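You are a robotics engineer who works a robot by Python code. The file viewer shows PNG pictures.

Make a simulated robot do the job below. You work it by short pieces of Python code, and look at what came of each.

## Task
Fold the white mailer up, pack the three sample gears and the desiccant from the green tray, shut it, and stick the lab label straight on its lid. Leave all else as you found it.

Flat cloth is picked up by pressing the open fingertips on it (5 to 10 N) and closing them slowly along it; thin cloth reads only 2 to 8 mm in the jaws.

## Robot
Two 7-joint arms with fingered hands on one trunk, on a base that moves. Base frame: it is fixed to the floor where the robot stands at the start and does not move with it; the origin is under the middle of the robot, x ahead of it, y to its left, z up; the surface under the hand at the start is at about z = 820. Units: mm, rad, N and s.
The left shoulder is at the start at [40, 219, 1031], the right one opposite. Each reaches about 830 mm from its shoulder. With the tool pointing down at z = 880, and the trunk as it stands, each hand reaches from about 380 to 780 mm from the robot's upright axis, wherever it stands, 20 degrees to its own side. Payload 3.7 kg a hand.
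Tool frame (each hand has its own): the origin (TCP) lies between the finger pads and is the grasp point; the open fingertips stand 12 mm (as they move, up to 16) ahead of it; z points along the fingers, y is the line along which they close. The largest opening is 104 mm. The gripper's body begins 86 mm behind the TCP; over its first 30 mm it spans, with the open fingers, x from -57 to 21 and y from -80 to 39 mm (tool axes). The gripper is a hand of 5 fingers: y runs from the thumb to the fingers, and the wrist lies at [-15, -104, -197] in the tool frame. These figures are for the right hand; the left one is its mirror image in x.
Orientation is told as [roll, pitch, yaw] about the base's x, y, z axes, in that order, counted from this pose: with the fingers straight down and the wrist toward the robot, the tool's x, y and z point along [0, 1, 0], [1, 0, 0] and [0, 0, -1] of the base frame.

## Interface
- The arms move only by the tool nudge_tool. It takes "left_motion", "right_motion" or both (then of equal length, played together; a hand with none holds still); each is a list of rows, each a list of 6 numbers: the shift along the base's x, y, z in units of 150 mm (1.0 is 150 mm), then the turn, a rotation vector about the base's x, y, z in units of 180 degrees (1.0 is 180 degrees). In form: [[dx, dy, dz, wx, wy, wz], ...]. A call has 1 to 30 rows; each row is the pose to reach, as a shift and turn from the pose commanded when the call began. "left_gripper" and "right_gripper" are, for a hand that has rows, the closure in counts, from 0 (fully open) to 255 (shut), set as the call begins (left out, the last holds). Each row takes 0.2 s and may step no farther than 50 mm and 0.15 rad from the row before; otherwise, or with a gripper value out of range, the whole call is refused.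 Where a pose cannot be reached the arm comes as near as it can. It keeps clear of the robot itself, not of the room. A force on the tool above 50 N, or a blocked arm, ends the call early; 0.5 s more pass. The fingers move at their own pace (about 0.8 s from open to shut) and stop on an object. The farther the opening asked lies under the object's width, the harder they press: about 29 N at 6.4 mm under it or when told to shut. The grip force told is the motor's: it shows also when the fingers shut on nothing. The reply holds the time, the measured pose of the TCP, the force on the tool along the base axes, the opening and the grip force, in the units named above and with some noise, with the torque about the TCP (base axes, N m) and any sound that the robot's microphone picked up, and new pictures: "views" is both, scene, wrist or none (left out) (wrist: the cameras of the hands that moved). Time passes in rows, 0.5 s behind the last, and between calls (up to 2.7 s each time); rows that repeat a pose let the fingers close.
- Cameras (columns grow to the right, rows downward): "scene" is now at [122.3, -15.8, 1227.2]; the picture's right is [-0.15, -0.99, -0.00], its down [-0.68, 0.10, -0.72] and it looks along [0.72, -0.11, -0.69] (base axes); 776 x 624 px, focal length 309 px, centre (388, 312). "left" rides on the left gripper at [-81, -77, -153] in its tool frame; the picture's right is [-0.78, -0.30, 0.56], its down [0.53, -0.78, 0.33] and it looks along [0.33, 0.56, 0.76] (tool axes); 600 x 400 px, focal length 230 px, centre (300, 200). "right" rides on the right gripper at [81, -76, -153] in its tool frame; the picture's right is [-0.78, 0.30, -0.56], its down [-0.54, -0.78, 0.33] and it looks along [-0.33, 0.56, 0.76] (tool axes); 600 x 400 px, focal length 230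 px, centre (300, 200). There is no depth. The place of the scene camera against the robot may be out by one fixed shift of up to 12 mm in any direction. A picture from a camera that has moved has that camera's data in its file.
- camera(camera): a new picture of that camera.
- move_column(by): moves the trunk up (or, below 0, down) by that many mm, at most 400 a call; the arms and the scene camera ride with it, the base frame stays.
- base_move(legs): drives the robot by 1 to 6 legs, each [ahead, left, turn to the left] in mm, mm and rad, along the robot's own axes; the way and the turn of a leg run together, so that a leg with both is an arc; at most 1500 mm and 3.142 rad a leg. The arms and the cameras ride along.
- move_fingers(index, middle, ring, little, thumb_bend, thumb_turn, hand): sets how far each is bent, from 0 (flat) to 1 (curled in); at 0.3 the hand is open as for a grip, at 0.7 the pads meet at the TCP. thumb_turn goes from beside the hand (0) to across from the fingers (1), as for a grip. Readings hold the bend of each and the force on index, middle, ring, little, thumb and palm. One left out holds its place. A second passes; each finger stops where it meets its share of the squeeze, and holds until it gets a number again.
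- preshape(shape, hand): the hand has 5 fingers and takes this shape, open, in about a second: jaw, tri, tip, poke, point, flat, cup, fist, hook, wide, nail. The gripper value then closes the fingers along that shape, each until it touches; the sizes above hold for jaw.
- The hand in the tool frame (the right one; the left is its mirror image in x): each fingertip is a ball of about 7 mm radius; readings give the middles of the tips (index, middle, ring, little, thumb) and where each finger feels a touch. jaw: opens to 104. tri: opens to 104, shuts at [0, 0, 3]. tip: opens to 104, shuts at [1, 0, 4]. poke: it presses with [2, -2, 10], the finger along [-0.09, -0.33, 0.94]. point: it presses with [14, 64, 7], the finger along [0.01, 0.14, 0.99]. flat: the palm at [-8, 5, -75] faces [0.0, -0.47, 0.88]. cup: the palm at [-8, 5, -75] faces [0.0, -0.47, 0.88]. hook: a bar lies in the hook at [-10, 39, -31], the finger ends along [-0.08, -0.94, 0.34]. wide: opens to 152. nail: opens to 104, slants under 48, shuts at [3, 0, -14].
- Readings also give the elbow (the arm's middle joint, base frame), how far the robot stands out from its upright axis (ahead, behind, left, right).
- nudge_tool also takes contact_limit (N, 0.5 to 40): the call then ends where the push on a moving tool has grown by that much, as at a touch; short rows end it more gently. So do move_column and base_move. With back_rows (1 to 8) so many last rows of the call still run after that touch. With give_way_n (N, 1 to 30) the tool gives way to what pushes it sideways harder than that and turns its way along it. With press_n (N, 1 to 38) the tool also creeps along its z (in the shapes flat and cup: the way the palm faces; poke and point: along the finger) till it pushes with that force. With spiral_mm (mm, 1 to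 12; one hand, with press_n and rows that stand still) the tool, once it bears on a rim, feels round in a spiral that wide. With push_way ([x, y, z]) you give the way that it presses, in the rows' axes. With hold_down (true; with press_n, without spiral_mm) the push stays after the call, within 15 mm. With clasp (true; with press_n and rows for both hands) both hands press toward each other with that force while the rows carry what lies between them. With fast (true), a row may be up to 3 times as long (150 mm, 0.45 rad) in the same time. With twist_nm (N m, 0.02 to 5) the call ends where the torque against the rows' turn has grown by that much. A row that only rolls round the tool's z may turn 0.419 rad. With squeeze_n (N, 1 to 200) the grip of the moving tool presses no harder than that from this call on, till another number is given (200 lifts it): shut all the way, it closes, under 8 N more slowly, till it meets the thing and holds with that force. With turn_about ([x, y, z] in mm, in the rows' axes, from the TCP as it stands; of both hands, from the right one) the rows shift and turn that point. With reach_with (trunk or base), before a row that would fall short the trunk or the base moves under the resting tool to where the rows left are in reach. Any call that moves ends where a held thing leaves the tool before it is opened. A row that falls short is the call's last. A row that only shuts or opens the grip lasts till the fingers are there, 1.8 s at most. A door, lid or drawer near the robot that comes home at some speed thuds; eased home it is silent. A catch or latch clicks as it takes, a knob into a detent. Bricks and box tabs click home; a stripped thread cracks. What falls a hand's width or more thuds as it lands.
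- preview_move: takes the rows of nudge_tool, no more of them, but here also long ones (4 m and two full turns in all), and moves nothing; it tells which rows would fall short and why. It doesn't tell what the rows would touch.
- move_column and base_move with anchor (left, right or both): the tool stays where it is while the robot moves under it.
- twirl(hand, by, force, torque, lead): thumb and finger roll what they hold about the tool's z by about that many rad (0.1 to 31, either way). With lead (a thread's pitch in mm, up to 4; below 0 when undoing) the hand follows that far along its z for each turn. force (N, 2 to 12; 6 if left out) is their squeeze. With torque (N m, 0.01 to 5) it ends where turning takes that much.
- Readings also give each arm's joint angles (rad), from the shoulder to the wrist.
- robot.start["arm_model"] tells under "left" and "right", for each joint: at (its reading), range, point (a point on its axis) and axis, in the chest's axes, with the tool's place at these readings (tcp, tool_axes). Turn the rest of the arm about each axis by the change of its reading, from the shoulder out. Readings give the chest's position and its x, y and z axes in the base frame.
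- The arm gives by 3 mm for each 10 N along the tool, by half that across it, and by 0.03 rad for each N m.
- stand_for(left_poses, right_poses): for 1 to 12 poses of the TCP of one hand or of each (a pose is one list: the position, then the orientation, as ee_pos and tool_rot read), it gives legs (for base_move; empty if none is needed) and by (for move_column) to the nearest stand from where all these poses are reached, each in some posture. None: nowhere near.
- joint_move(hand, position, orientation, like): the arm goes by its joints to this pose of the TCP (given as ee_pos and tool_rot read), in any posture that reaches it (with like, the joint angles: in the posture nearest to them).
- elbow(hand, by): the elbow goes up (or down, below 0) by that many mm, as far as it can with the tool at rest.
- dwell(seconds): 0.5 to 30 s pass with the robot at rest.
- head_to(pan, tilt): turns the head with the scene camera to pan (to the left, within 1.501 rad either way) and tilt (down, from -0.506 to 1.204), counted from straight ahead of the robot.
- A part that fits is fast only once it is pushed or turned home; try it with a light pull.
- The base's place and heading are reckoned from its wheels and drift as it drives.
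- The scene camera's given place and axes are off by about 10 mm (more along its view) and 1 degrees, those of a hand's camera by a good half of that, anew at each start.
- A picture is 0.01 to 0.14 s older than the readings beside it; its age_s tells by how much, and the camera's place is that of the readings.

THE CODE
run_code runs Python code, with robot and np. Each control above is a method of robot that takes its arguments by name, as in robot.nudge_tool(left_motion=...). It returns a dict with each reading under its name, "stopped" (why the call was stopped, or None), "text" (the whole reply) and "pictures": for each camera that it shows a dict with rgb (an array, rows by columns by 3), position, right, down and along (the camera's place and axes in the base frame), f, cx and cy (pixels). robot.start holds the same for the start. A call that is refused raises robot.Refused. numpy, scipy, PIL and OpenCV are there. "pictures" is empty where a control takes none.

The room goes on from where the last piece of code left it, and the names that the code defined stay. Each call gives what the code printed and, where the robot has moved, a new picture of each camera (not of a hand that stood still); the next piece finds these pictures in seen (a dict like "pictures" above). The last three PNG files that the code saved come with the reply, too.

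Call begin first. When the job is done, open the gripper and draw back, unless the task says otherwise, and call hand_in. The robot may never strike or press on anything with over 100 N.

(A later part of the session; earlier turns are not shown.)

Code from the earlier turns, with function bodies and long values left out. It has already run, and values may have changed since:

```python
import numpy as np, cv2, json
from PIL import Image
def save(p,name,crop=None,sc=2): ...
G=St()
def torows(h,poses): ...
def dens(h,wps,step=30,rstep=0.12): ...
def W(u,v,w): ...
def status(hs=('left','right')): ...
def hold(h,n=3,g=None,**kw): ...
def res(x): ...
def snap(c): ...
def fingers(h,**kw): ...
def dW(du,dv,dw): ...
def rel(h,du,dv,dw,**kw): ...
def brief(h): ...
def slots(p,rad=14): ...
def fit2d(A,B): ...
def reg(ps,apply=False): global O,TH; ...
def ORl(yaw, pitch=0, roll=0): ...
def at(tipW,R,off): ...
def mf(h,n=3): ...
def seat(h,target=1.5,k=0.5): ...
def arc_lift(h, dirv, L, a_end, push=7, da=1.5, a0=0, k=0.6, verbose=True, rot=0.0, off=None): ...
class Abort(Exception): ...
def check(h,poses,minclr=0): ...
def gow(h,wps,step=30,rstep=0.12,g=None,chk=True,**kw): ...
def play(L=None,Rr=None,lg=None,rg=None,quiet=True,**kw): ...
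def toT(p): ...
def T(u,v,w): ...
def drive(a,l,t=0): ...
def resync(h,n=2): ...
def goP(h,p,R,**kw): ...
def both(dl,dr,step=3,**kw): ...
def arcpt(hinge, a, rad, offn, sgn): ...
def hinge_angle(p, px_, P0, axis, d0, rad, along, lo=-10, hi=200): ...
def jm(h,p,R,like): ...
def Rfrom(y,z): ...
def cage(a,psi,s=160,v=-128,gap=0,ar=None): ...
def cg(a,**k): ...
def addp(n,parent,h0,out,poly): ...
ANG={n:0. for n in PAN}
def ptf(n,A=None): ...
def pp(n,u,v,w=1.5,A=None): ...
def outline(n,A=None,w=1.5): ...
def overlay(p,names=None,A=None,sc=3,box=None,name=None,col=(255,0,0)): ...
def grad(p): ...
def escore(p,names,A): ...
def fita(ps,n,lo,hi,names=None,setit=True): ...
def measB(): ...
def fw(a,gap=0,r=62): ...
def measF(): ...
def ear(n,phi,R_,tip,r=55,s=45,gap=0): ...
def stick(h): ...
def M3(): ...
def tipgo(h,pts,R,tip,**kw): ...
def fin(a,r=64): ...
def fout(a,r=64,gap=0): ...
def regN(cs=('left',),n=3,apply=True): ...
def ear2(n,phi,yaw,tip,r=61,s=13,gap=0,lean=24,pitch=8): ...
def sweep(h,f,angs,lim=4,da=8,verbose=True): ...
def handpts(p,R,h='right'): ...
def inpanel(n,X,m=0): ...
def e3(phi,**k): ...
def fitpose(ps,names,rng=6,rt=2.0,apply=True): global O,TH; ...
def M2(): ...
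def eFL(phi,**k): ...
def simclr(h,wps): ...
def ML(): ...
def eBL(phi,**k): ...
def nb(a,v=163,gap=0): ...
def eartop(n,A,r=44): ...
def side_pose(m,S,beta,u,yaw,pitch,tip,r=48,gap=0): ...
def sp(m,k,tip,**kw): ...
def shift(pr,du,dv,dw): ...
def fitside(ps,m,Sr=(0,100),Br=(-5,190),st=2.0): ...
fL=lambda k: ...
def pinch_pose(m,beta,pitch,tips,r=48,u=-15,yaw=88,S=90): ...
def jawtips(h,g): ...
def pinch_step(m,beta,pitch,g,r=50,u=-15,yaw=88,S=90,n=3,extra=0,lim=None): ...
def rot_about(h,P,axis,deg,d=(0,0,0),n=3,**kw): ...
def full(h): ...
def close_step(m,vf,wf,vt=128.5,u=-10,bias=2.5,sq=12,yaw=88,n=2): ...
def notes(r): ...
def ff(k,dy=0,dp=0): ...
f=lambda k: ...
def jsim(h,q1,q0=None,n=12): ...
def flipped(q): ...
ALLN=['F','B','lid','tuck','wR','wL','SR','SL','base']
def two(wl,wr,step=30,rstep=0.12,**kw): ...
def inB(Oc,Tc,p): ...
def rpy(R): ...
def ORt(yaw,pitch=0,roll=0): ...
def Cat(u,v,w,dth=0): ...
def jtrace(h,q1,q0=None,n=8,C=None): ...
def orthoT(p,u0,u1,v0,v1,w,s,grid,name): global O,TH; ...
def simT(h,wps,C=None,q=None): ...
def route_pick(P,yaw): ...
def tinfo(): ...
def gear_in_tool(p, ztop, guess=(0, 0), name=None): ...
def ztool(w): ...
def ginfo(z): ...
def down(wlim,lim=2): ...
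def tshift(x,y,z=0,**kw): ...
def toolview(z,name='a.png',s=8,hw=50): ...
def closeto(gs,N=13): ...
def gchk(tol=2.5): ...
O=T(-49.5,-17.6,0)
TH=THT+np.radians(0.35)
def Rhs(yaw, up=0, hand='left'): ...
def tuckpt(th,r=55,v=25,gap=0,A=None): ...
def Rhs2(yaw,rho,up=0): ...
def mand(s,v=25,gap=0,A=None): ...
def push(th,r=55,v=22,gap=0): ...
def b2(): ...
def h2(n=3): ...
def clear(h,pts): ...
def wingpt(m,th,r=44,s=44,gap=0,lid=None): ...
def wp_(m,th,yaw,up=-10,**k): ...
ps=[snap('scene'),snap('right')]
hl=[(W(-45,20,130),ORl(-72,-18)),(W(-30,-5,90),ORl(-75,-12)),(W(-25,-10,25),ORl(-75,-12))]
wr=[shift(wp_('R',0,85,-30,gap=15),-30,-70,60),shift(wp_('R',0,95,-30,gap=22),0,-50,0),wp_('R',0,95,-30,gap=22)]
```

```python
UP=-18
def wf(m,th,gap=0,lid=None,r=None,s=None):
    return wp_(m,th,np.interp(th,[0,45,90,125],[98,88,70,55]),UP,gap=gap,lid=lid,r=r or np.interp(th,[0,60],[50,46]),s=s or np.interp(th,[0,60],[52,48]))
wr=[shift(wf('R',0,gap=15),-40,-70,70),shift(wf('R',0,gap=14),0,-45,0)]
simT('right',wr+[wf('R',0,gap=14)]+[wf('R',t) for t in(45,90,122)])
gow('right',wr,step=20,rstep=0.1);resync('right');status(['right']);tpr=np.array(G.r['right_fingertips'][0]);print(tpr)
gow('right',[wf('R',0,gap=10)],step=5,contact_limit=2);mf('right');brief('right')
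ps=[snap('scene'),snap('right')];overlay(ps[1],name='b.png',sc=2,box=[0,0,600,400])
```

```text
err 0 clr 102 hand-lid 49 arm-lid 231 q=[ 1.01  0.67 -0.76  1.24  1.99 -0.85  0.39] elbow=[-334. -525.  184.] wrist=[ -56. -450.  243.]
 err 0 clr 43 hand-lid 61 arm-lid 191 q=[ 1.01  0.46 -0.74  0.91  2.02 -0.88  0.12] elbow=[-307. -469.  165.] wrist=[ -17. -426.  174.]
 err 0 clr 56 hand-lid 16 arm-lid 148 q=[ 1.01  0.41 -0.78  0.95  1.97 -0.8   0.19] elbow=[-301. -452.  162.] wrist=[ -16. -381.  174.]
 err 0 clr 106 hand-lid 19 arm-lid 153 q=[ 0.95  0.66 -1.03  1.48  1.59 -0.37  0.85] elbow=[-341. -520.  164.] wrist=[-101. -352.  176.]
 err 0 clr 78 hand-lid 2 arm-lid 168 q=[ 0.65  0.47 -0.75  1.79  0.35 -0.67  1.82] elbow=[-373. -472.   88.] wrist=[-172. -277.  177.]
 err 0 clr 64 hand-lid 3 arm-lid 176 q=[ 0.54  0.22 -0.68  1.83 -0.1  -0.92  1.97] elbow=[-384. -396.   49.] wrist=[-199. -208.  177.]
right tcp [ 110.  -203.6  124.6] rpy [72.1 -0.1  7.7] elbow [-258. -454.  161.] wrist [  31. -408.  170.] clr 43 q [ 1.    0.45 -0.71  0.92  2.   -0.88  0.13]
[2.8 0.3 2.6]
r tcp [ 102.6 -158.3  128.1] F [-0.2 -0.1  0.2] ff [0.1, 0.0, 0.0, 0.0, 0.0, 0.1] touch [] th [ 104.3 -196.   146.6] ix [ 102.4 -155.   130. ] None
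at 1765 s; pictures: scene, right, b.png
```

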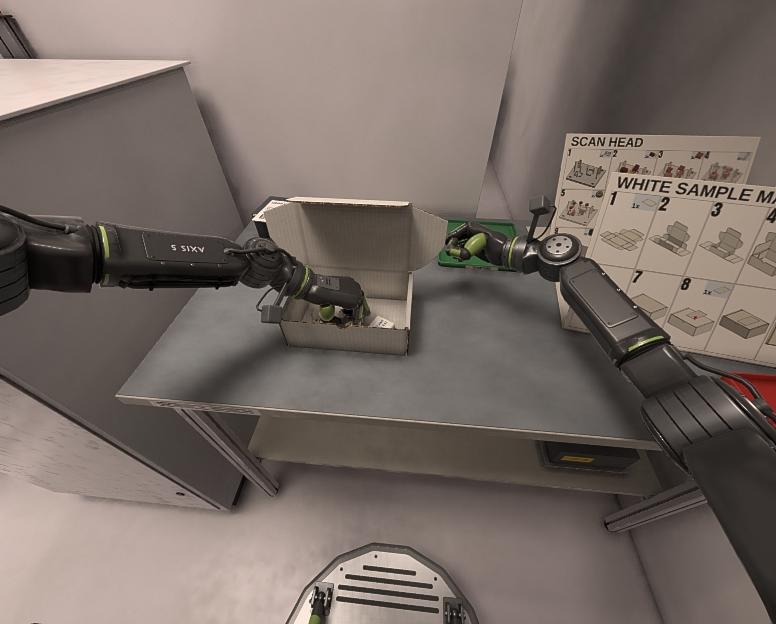

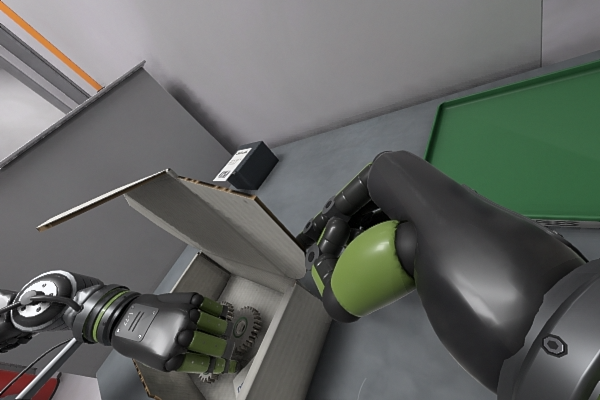

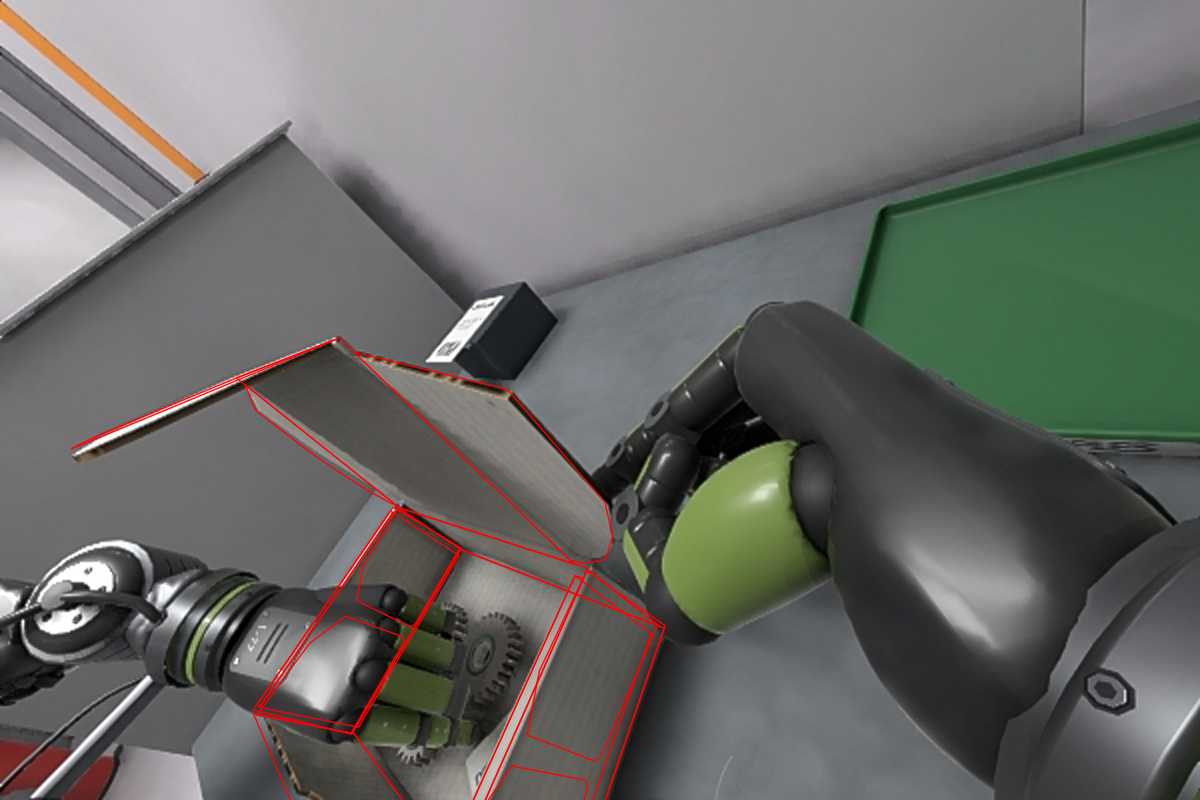

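```python
LID0=ANG['lid']
def fw(m):return lambda th:wf(m,th,lid=LID0+np.interp(th,[0,25,45,70,90,125],[0,10,10,6,2,-4]))
ok=sweep('right',fw('R'),(0,15,30,45,60),lim=6,da=5);status(['right'])
ps=[snap('scene'),snap('right')]
fita(ps,'lid',-10,30,names=['lid','tuck','wL']);fita(ps,'wR',20,80)
overlay(ps[0],name='a.png',sc=3);overlay(ps[1],name='b.png',sc=2,box=[0,0,600,400]);brief('left')
```

```text
0 r tcp [  92.9 -157.3  129.6] F [ 0.3 -0.1 -0.1] ff [0.5, 0.1, 0.0, 0.0, 0.1, 0.0] touch [(0, [87.2, -153.6, 132.0])] th [  94.6 -194.9  148.1] ix [  93.4 -153.8  130.8] None
15 r tcp [  73.3 -157.   129.1] F [ 1.5 -0.9 -0.5] ff [1.2, 0.1, 0.0, 0.0, 0.0, 0.0] touch [(0, [66.5, -153.1, 131.0])] th [  73.8 -195.   147.5] ix [  72.  -153.7  129.5] None
30 r tcp [  58.8 -153.8  126.5] F [2.5 0.  0.5] ff [2.5, 0.0, 0.1, 0.0, 0.0, 0.0] touch [(0, [53.5, -148.2, 126.7])] th [  56.9 -191.7  145. ] ix [  59.2 -150.5  127.5] None
45 r tcp [  48.2 -149.   125.7] F [ 1.3 -2.3  0.6] ff [2.2, 0.0, 0.1, 0.0, 0.0, 0.0] touch [(0, [46.6, -142.2, 125.6])] th [  44.4 -186.7  144.3] ix [  50.5 -145.4  126.9] None
60 r tcp [  42.  -140.   123.5] F [ 1.8 -2.  -0.5] ff [2.2, 0.1, 0.0, 0.1, 0.0, 0.1] touch [(0, [37.7, -132.7, 124.9])] th [  34.2 -177.   142.2] ix [  40.4 -137.1  125.6] None
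right tcp [  42.  -140.   123.5] rpy [71.6  0.1 -7.6] elbow [-309. -508.  137.] wrist [ -88. -315.  174.] clr 101 q [ 0.83  0.65 -0.93  1.66  0.98 -0.42  1.4 ]
lid 8.5 peak/med 4.11
wR 56.0 peak/med 1.89
l tcp [-24.5 -11.8  11. ] F [ 0.4 -0.  10.4] ff [10.0, 0.0, 0.0, 0.0, 0.0, 0.0] touch [(0, [-33.0, -8.0, 3.1])] th [-32.8  -2.6  50.9] ix [-30.4  -4.9  10. ] None
at 1779 s; pictures: scene, right, left, a.png, b.png
```

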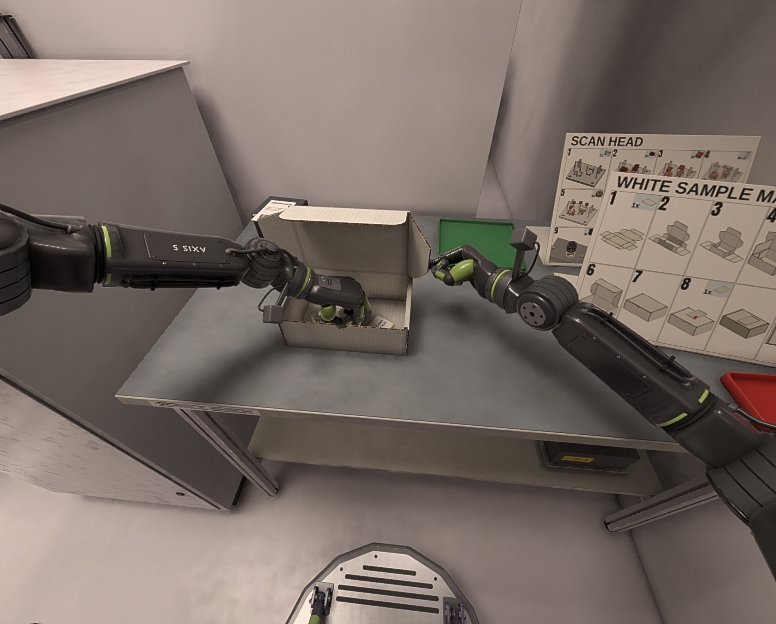

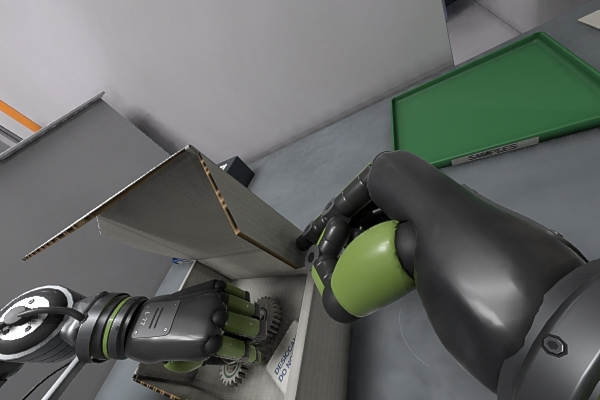

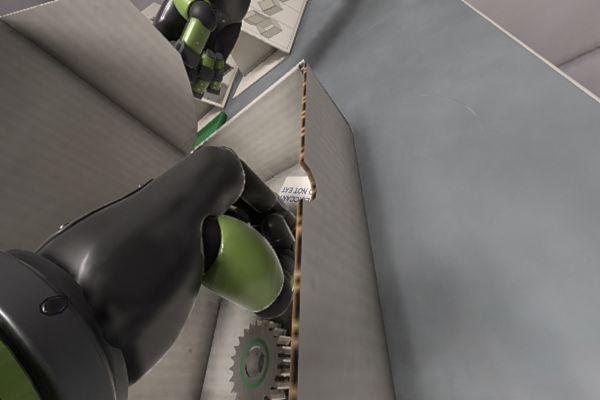

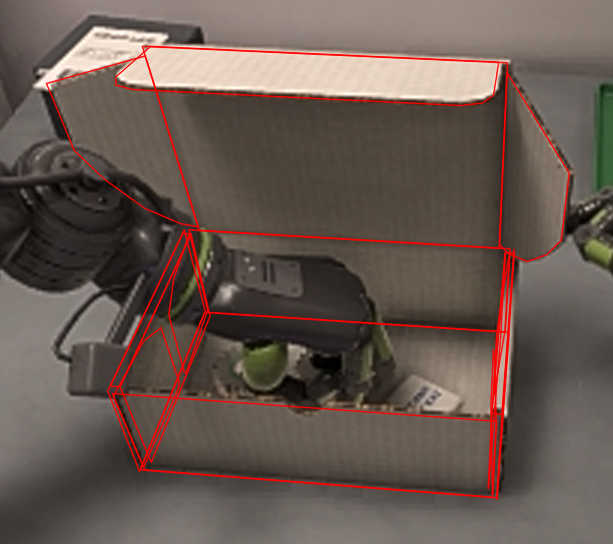

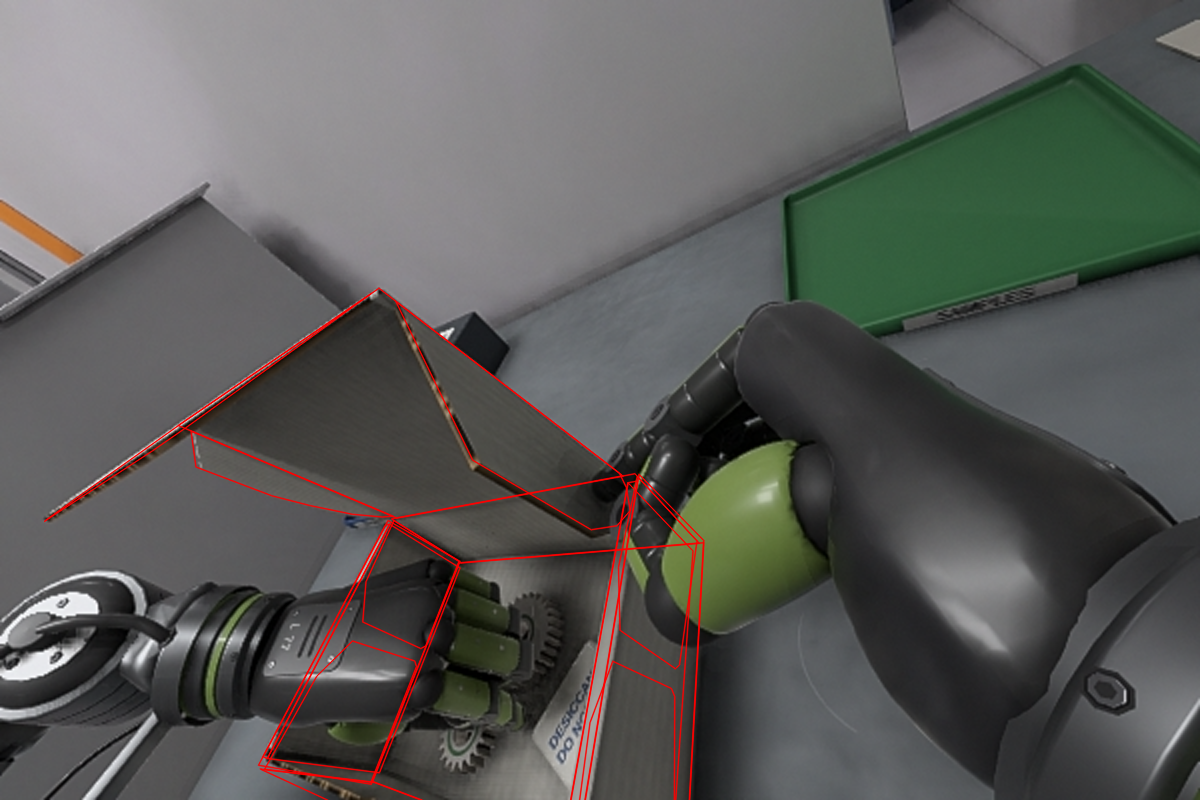

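```python
ok=sweep('right',fw('R'),(75,90,102,112),lim=6,da=5);status(['right'])
ps=[snap('scene'),snap('right')]
fita(ps,'lid',-15,20,names=['lid','tuck','wL']);fita(ps,'wR',90,130)
overlay(ps[0],name='a.png',sc=3);overlay(ps[1],name='b.png',sc=2,box=[0,0,600,400]);brief('left')
```

```text
75 r tcp [  35.4 -130.2  126.9] F [ 0.9 -2.2  0.1] ff [2.3, 0.1, 0.0, 0.1, 0.0, 0.1] touch [(0, [35.3, -122.3, 128.6])] th [  23.7 -166.3  145.3] ix [  36.8 -126.6  128.3] None
90 r tcp [  35.7 -118.7  131. ] F [-0.4 -2.5  0.3] ff [2.6, 0.0, 0.1, 0.1, 0.1, 0.1] touch [(0, [43.2, -108.7, 132.7])] th [  20.1 -153.2  149.6] ix [  38.  -115.9  132.7] None
102 r tcp [  35.8 -106.6  132. ] F [ 0.  -2.6 -0.6] ff [1.8, 0.0, 0.0, 0.0, 0.0, 0.1] touch [(0, [42.6, -97.7, 134.2])] th [  17.4 -139.7  150.6] ix [  35.7 -103.2  134.2] None
112 r tcp [ 39.  -99.4 133.2] F [-1.5 -1.8  1. ] ff [2.3, 0.1, 0.0, 0.0, 0.1, 0.0] touch [(0, [48.8, -92.7, 134.1])] th [  18.  -131.   151.7] ix [ 40.6 -96.1 133.9] None
right tcp [ 39.  -99.4 133.2] rpy [ 71.9   0.  -29.3] elbow [-337. -401.   50.] wrist [-149. -215.  181.] clr 66 q [ 0.55  0.26 -0.65  1.84  0.05 -0.87  1.87]
lid 0.0 peak/med 3.27
wR 117.0 peak/med 2.31
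l tcp [-23.8  -9.3  10.7] F [ 0.8 -0.3 10.3] ff [9.6, 0.0, 0.0, 0.0, 0.0, 0.0] touch [(0, [-32.0, -5.7, 2.2])] th [-32.2  -0.1  50.6] ix [-29.5  -2.3  10. ] None
at 1790 s; pictures: scene, right, a.png, b.png
```

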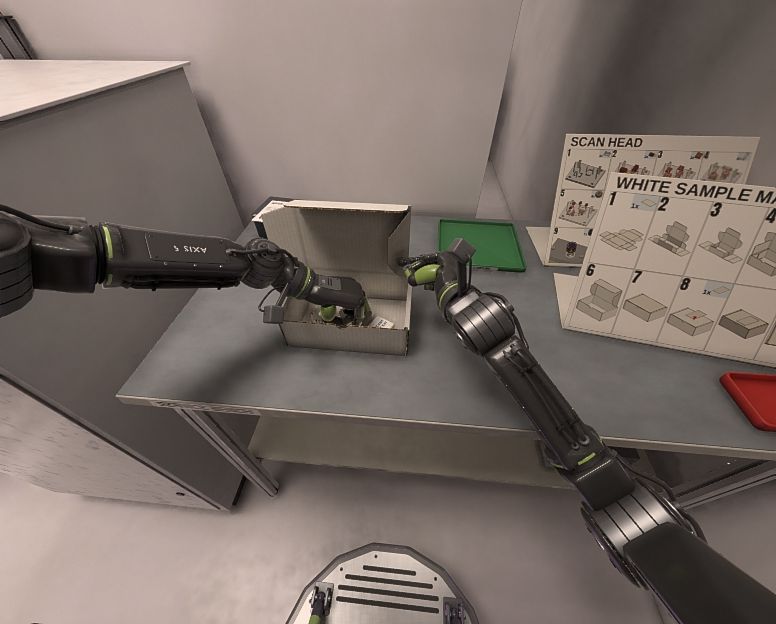

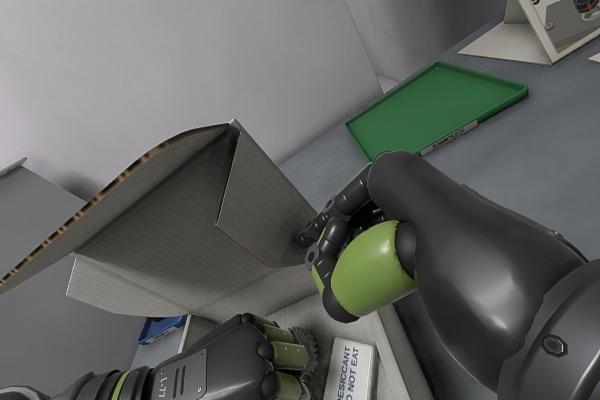

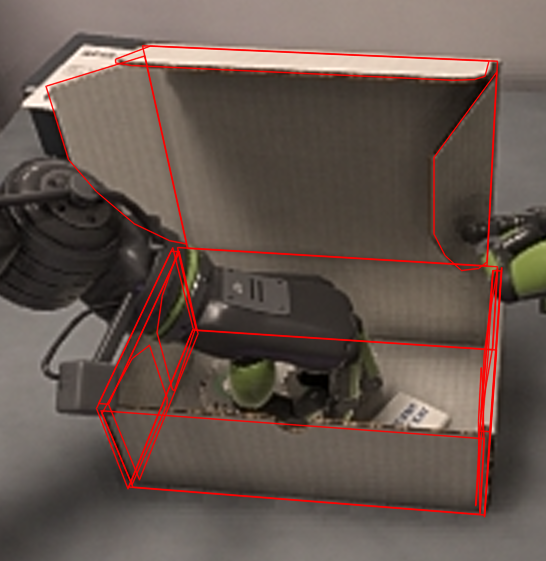

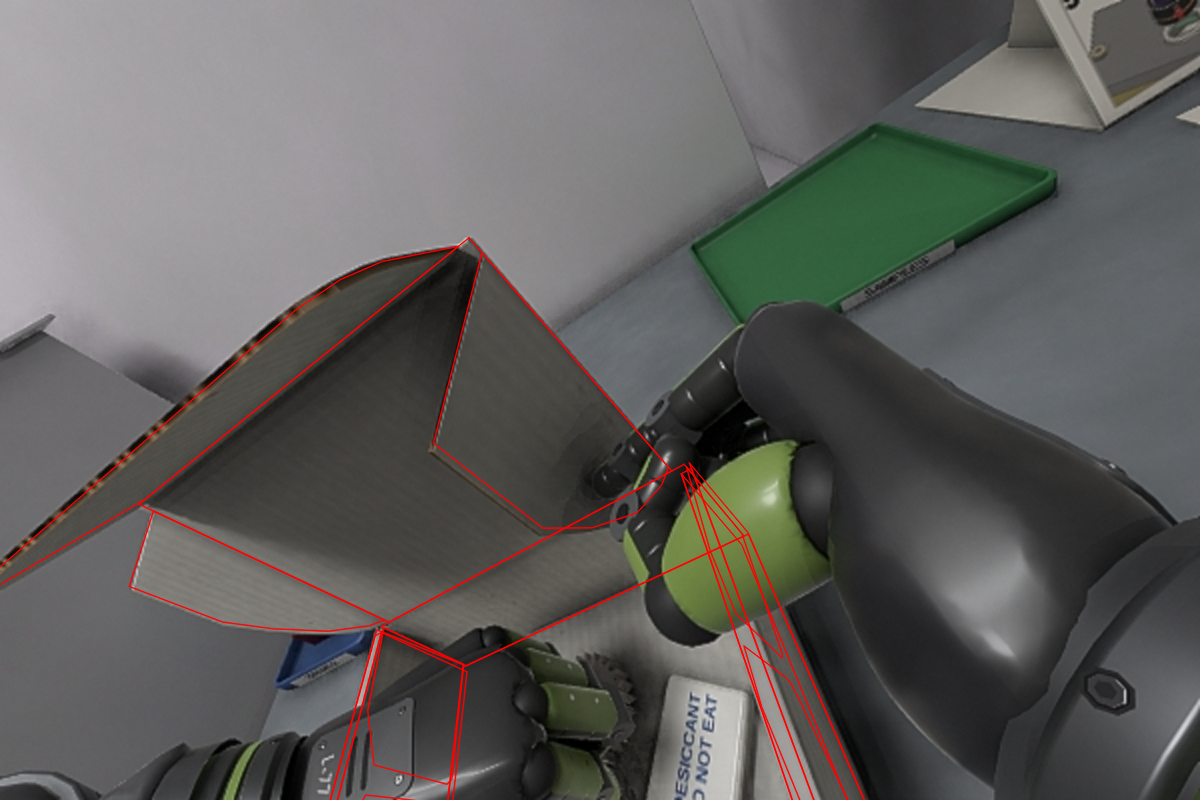

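```python
gow('right',[fw('R')(t) for t in(100,90)]+[shift(fw('R')(90),-5,-25,0)],step=5);mf('right');brief('right')
def wingfit(m,cams,lo=70,hi=110):
    ps=[snap(c) for c in cams]
    fitpose(ps,['F','SR','SL','base','lid','tuck'],rng=2,rt=1)
    fita(ps,'lid',-15,20,names=['lid','tuck']);fitpose(ps,['F','SR','SL','base','lid','tuck'],rng=0,rt=0)
    fita(ps,'tuck',60,90)
    for p in ps:fita([p],'w'+m,lo,hi,setit=False)
    fita(ps,'w'+m,lo,hi);return ps
ps=wingfit('R',['scene','right'])
overlay(ps[0],name='a.png',sc=5,box=[330,180,450,360]);overlay(ps[1],name='b.png',sc=3,box=[50,80,450,400])
```

```text
r tcp [  29.1 -141.   130.1] F [ 0.1 -0.4 -0.1] ff [0.0, 0.0, 0.1, 0.1, 0.1, 0.0] touch [] th [  13.7 -175.6  148.7] ix [  30.6 -137.2  130.3] None
pose [-3. -2. -1.] gain 1.06
lid 1.5 peak/med 2.83
pose [ 1.5  0.  -0.6] gain 1.06
tuck 74.0 peak/med 3.36
wR 84.5 peak/med 3.44
wR 86.0 peak/med 2.61
wR 83.5 peak/med 3.08
at 1793 s; pictures: scene, right, a.png, b.png
```

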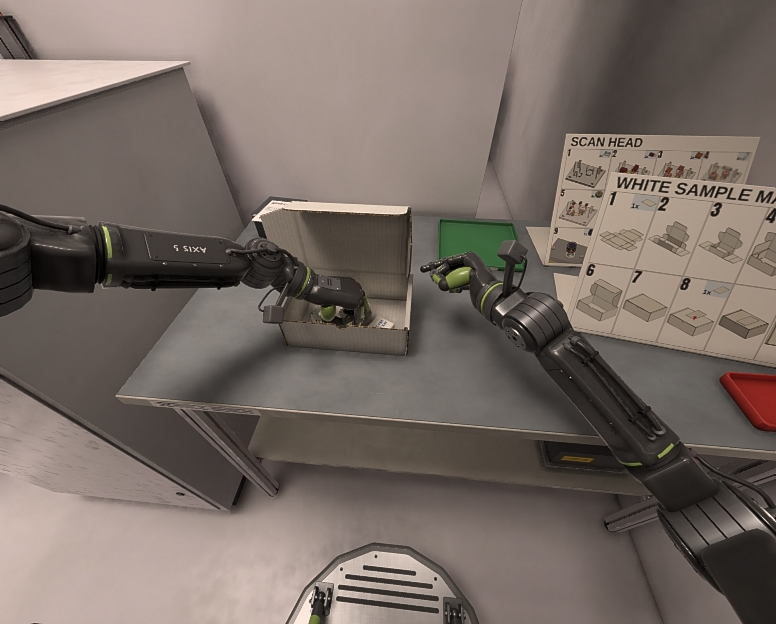

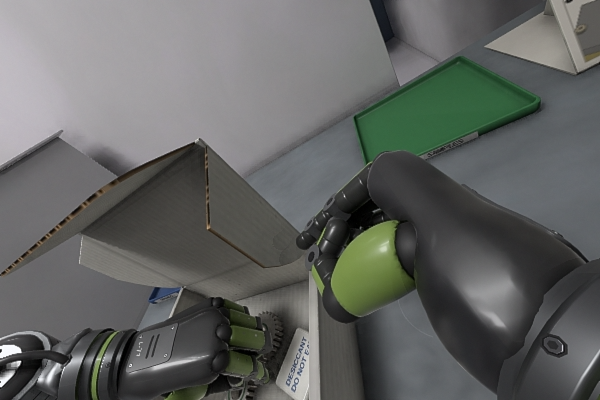

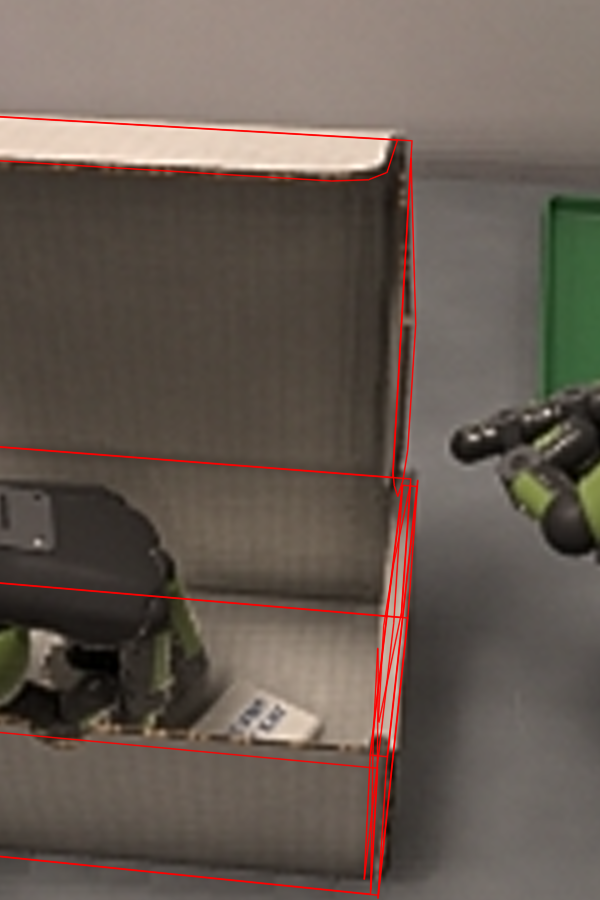

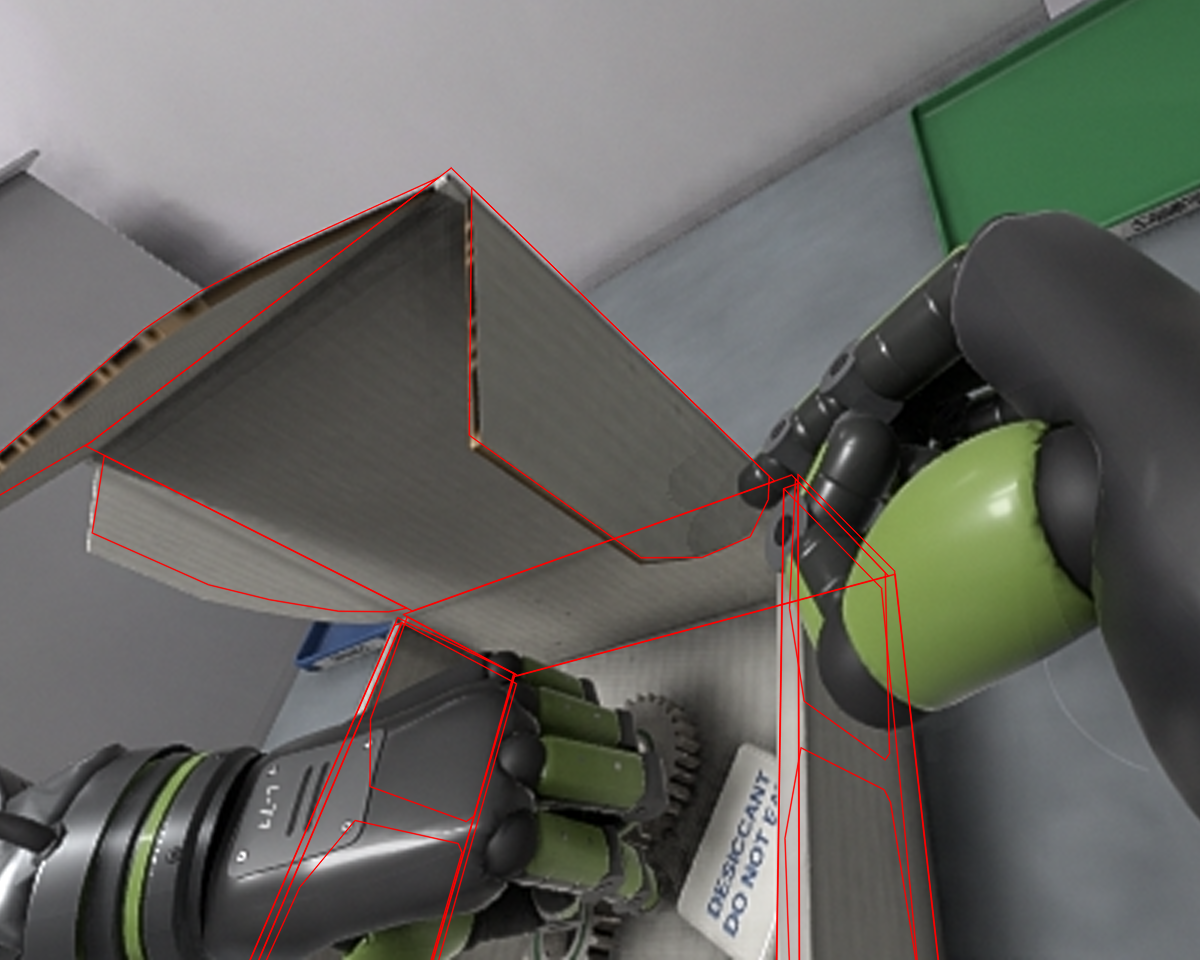

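```python
TH+=np.radians(0.6);O=O-dW(1.5,0,0);TH+=np.radians(1.0);O=O-dW(-3,-2,0);O=O+dW(0,-1,0)
gow('right',[(W(-30,-200,215),ORl(60,-35))],step=15,rstep=0.1);status(['right'])
ps=[snap('scene'),snap('right')]
ANG['wR']=90;ANG['lid']=1.5
overlay(ps[0],name='a.png',sc=6,box=[250,180,450,360]);overlay(ps[1],name='b.png',sc=3,box=[100,0,450,350])
```

```text
right tcp [ -31.  -197.6  215.6] rpy [ -0.2 -34.7  60.1] elbow [-323. -583.  277.] wrist [-118. -376.  319.] clr 242 q [ 1.39  0.99 -1.3   1.86  1.89 -0.5  -0.4 ]
at 1797 s; pictures: scene, right, a.png, b.png
```

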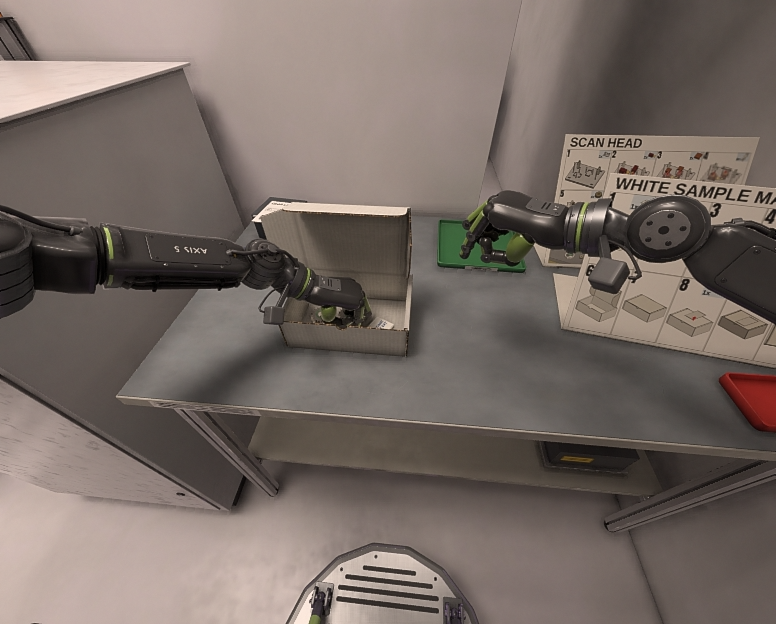

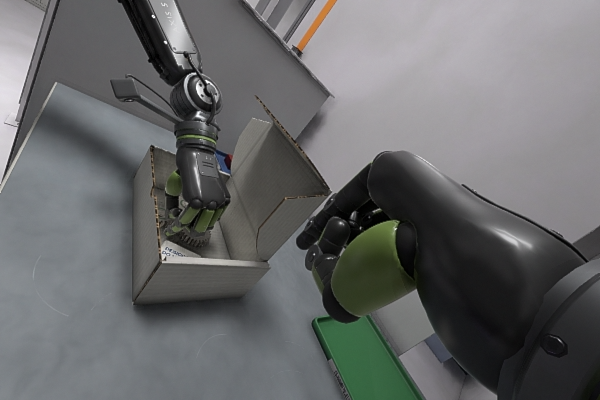

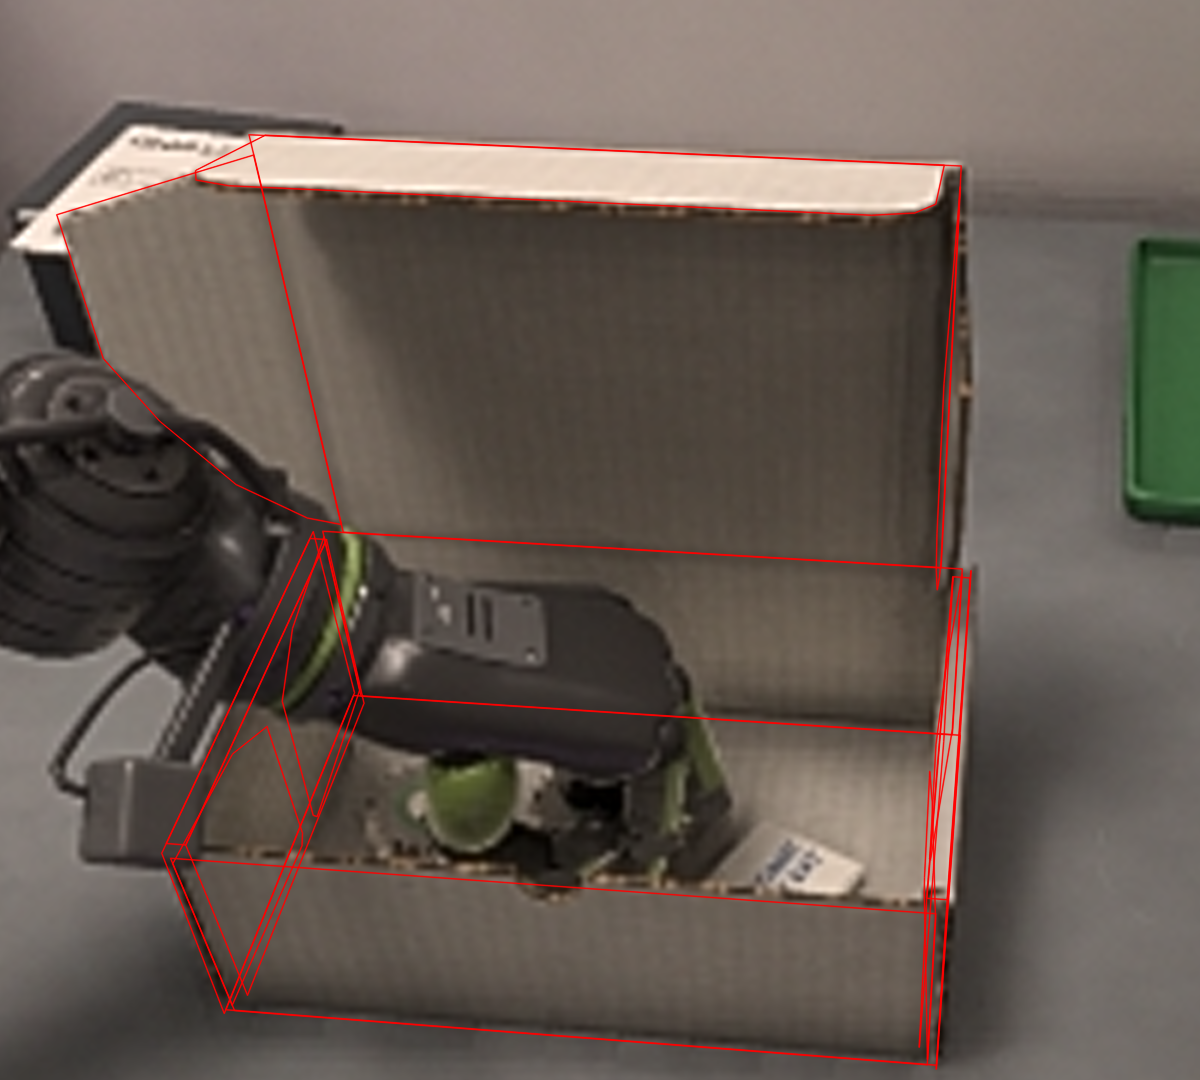

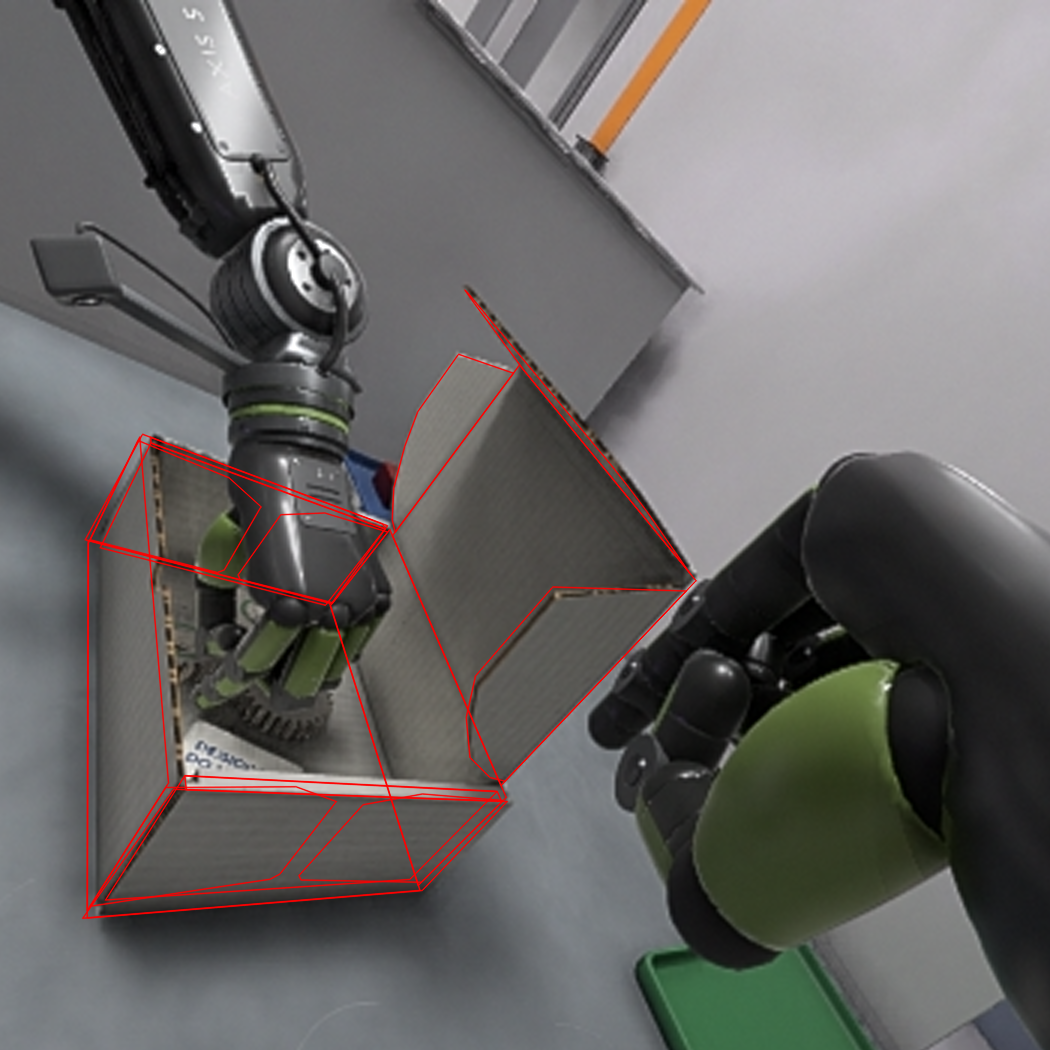

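```python
Pview=G.cmd['right']
wr=[shift(fw('R')(90),-5,-25,0)]
simT('right',wr+[fw('R')(119)])
gow('right',wr,step=15,rstep=0.1);resync('right');status(['right'])
sweep('right',fw('R'),(88,105,118.5),lim=6,da=5)
ps=[snap('scene'),snap('right')];fita(ps,'lid',-15,20,names=['lid','tuck','wL']);fita(ps,'wR',90,135)
gow('right',[fw('R')(t) for t in(105,95)]+[shift(fw('R')(90),-5,-25,0)],step=5);gow('right',[Pview],step=15,rstep=0.1)
ps=[snap('scene'),snap('right')];fita(ps,'lid',-15,20,names=['lid','tuck','wL'])
ANG['wR']=90
overlay(ps[0],name='a.png',sc=8,box=[350,195,440,360]);save(ps[0],'b.png',[350,195,440,360],8)
Image.fromarray(np.hstack([np.array(Image.open('a.png')),np.array(Image.open('b.png'))])).save('a.png')
overlay(ps[1],name='b.png',sc=4,box=[110,130,370,320])
```

```text
err 0 clr 80 hand-lid 44 arm-lid 182 q=[ 0.6   0.52 -0.68  1.84  0.42 -0.66  1.75] elbow=[-389. -488.   84.] wrist=[-180. -303.  176.]
 err 0 clr 63 hand-lid 3 arm-lid 136 q=[ 0.53  0.21 -0.64  1.83 -0.05 -0.9   1.9 ] elbow=[-387. -394.   46.] wrist=[-195. -216.  179.]
right tcp [  29.8 -140.7  131.2] rpy [ 72.   -0.2 -19.8] elbow [-339. -471.   83.] wrist [-135. -285.  179.] clr 81 q [ 0.6   0.52 -0.67  1.85  0.42 -0.67  1.74]
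88 r tcp [  34.9 -120.8  128.4] F [ 0.3 -0.3 -0. ] ff [0.3, 0.0, 0.0, 0.0, 0.0, 0.0] touch [] th [  19.6 -155.5  146.9] ix [  36.1 -117.4  129.1] None
105 r tcp [  36.3 -107.5  129.9] F [-0.8 -1.1 -0.4] ff [1.5, 0.1, 0.1, 0.1, 0.0, 0.0] touch [(0, [46.0, -98.3, 131.2])] th [  16.9 -140.1  148.5] ix [  37.9 -104.3  130.6] None
118.5 r tcp [ 39.4 -95.9 131.9] F [-1.9 -2.3  0.2] ff [2.4, 0.1, 0.0, 0.0, 0.0, 0.0] touch [(0, [51.3, -89.9, 132.6])] th [  16.8 -126.4  150.4] ix [ 44.  -94.4 132. ] None
lid -1.5 peak/med 3.29
wR 120.5 peak/med 2.05
lid 0.5 peak/med 2.21
at 1817 s; pictures: scene, a.png, b.png
```

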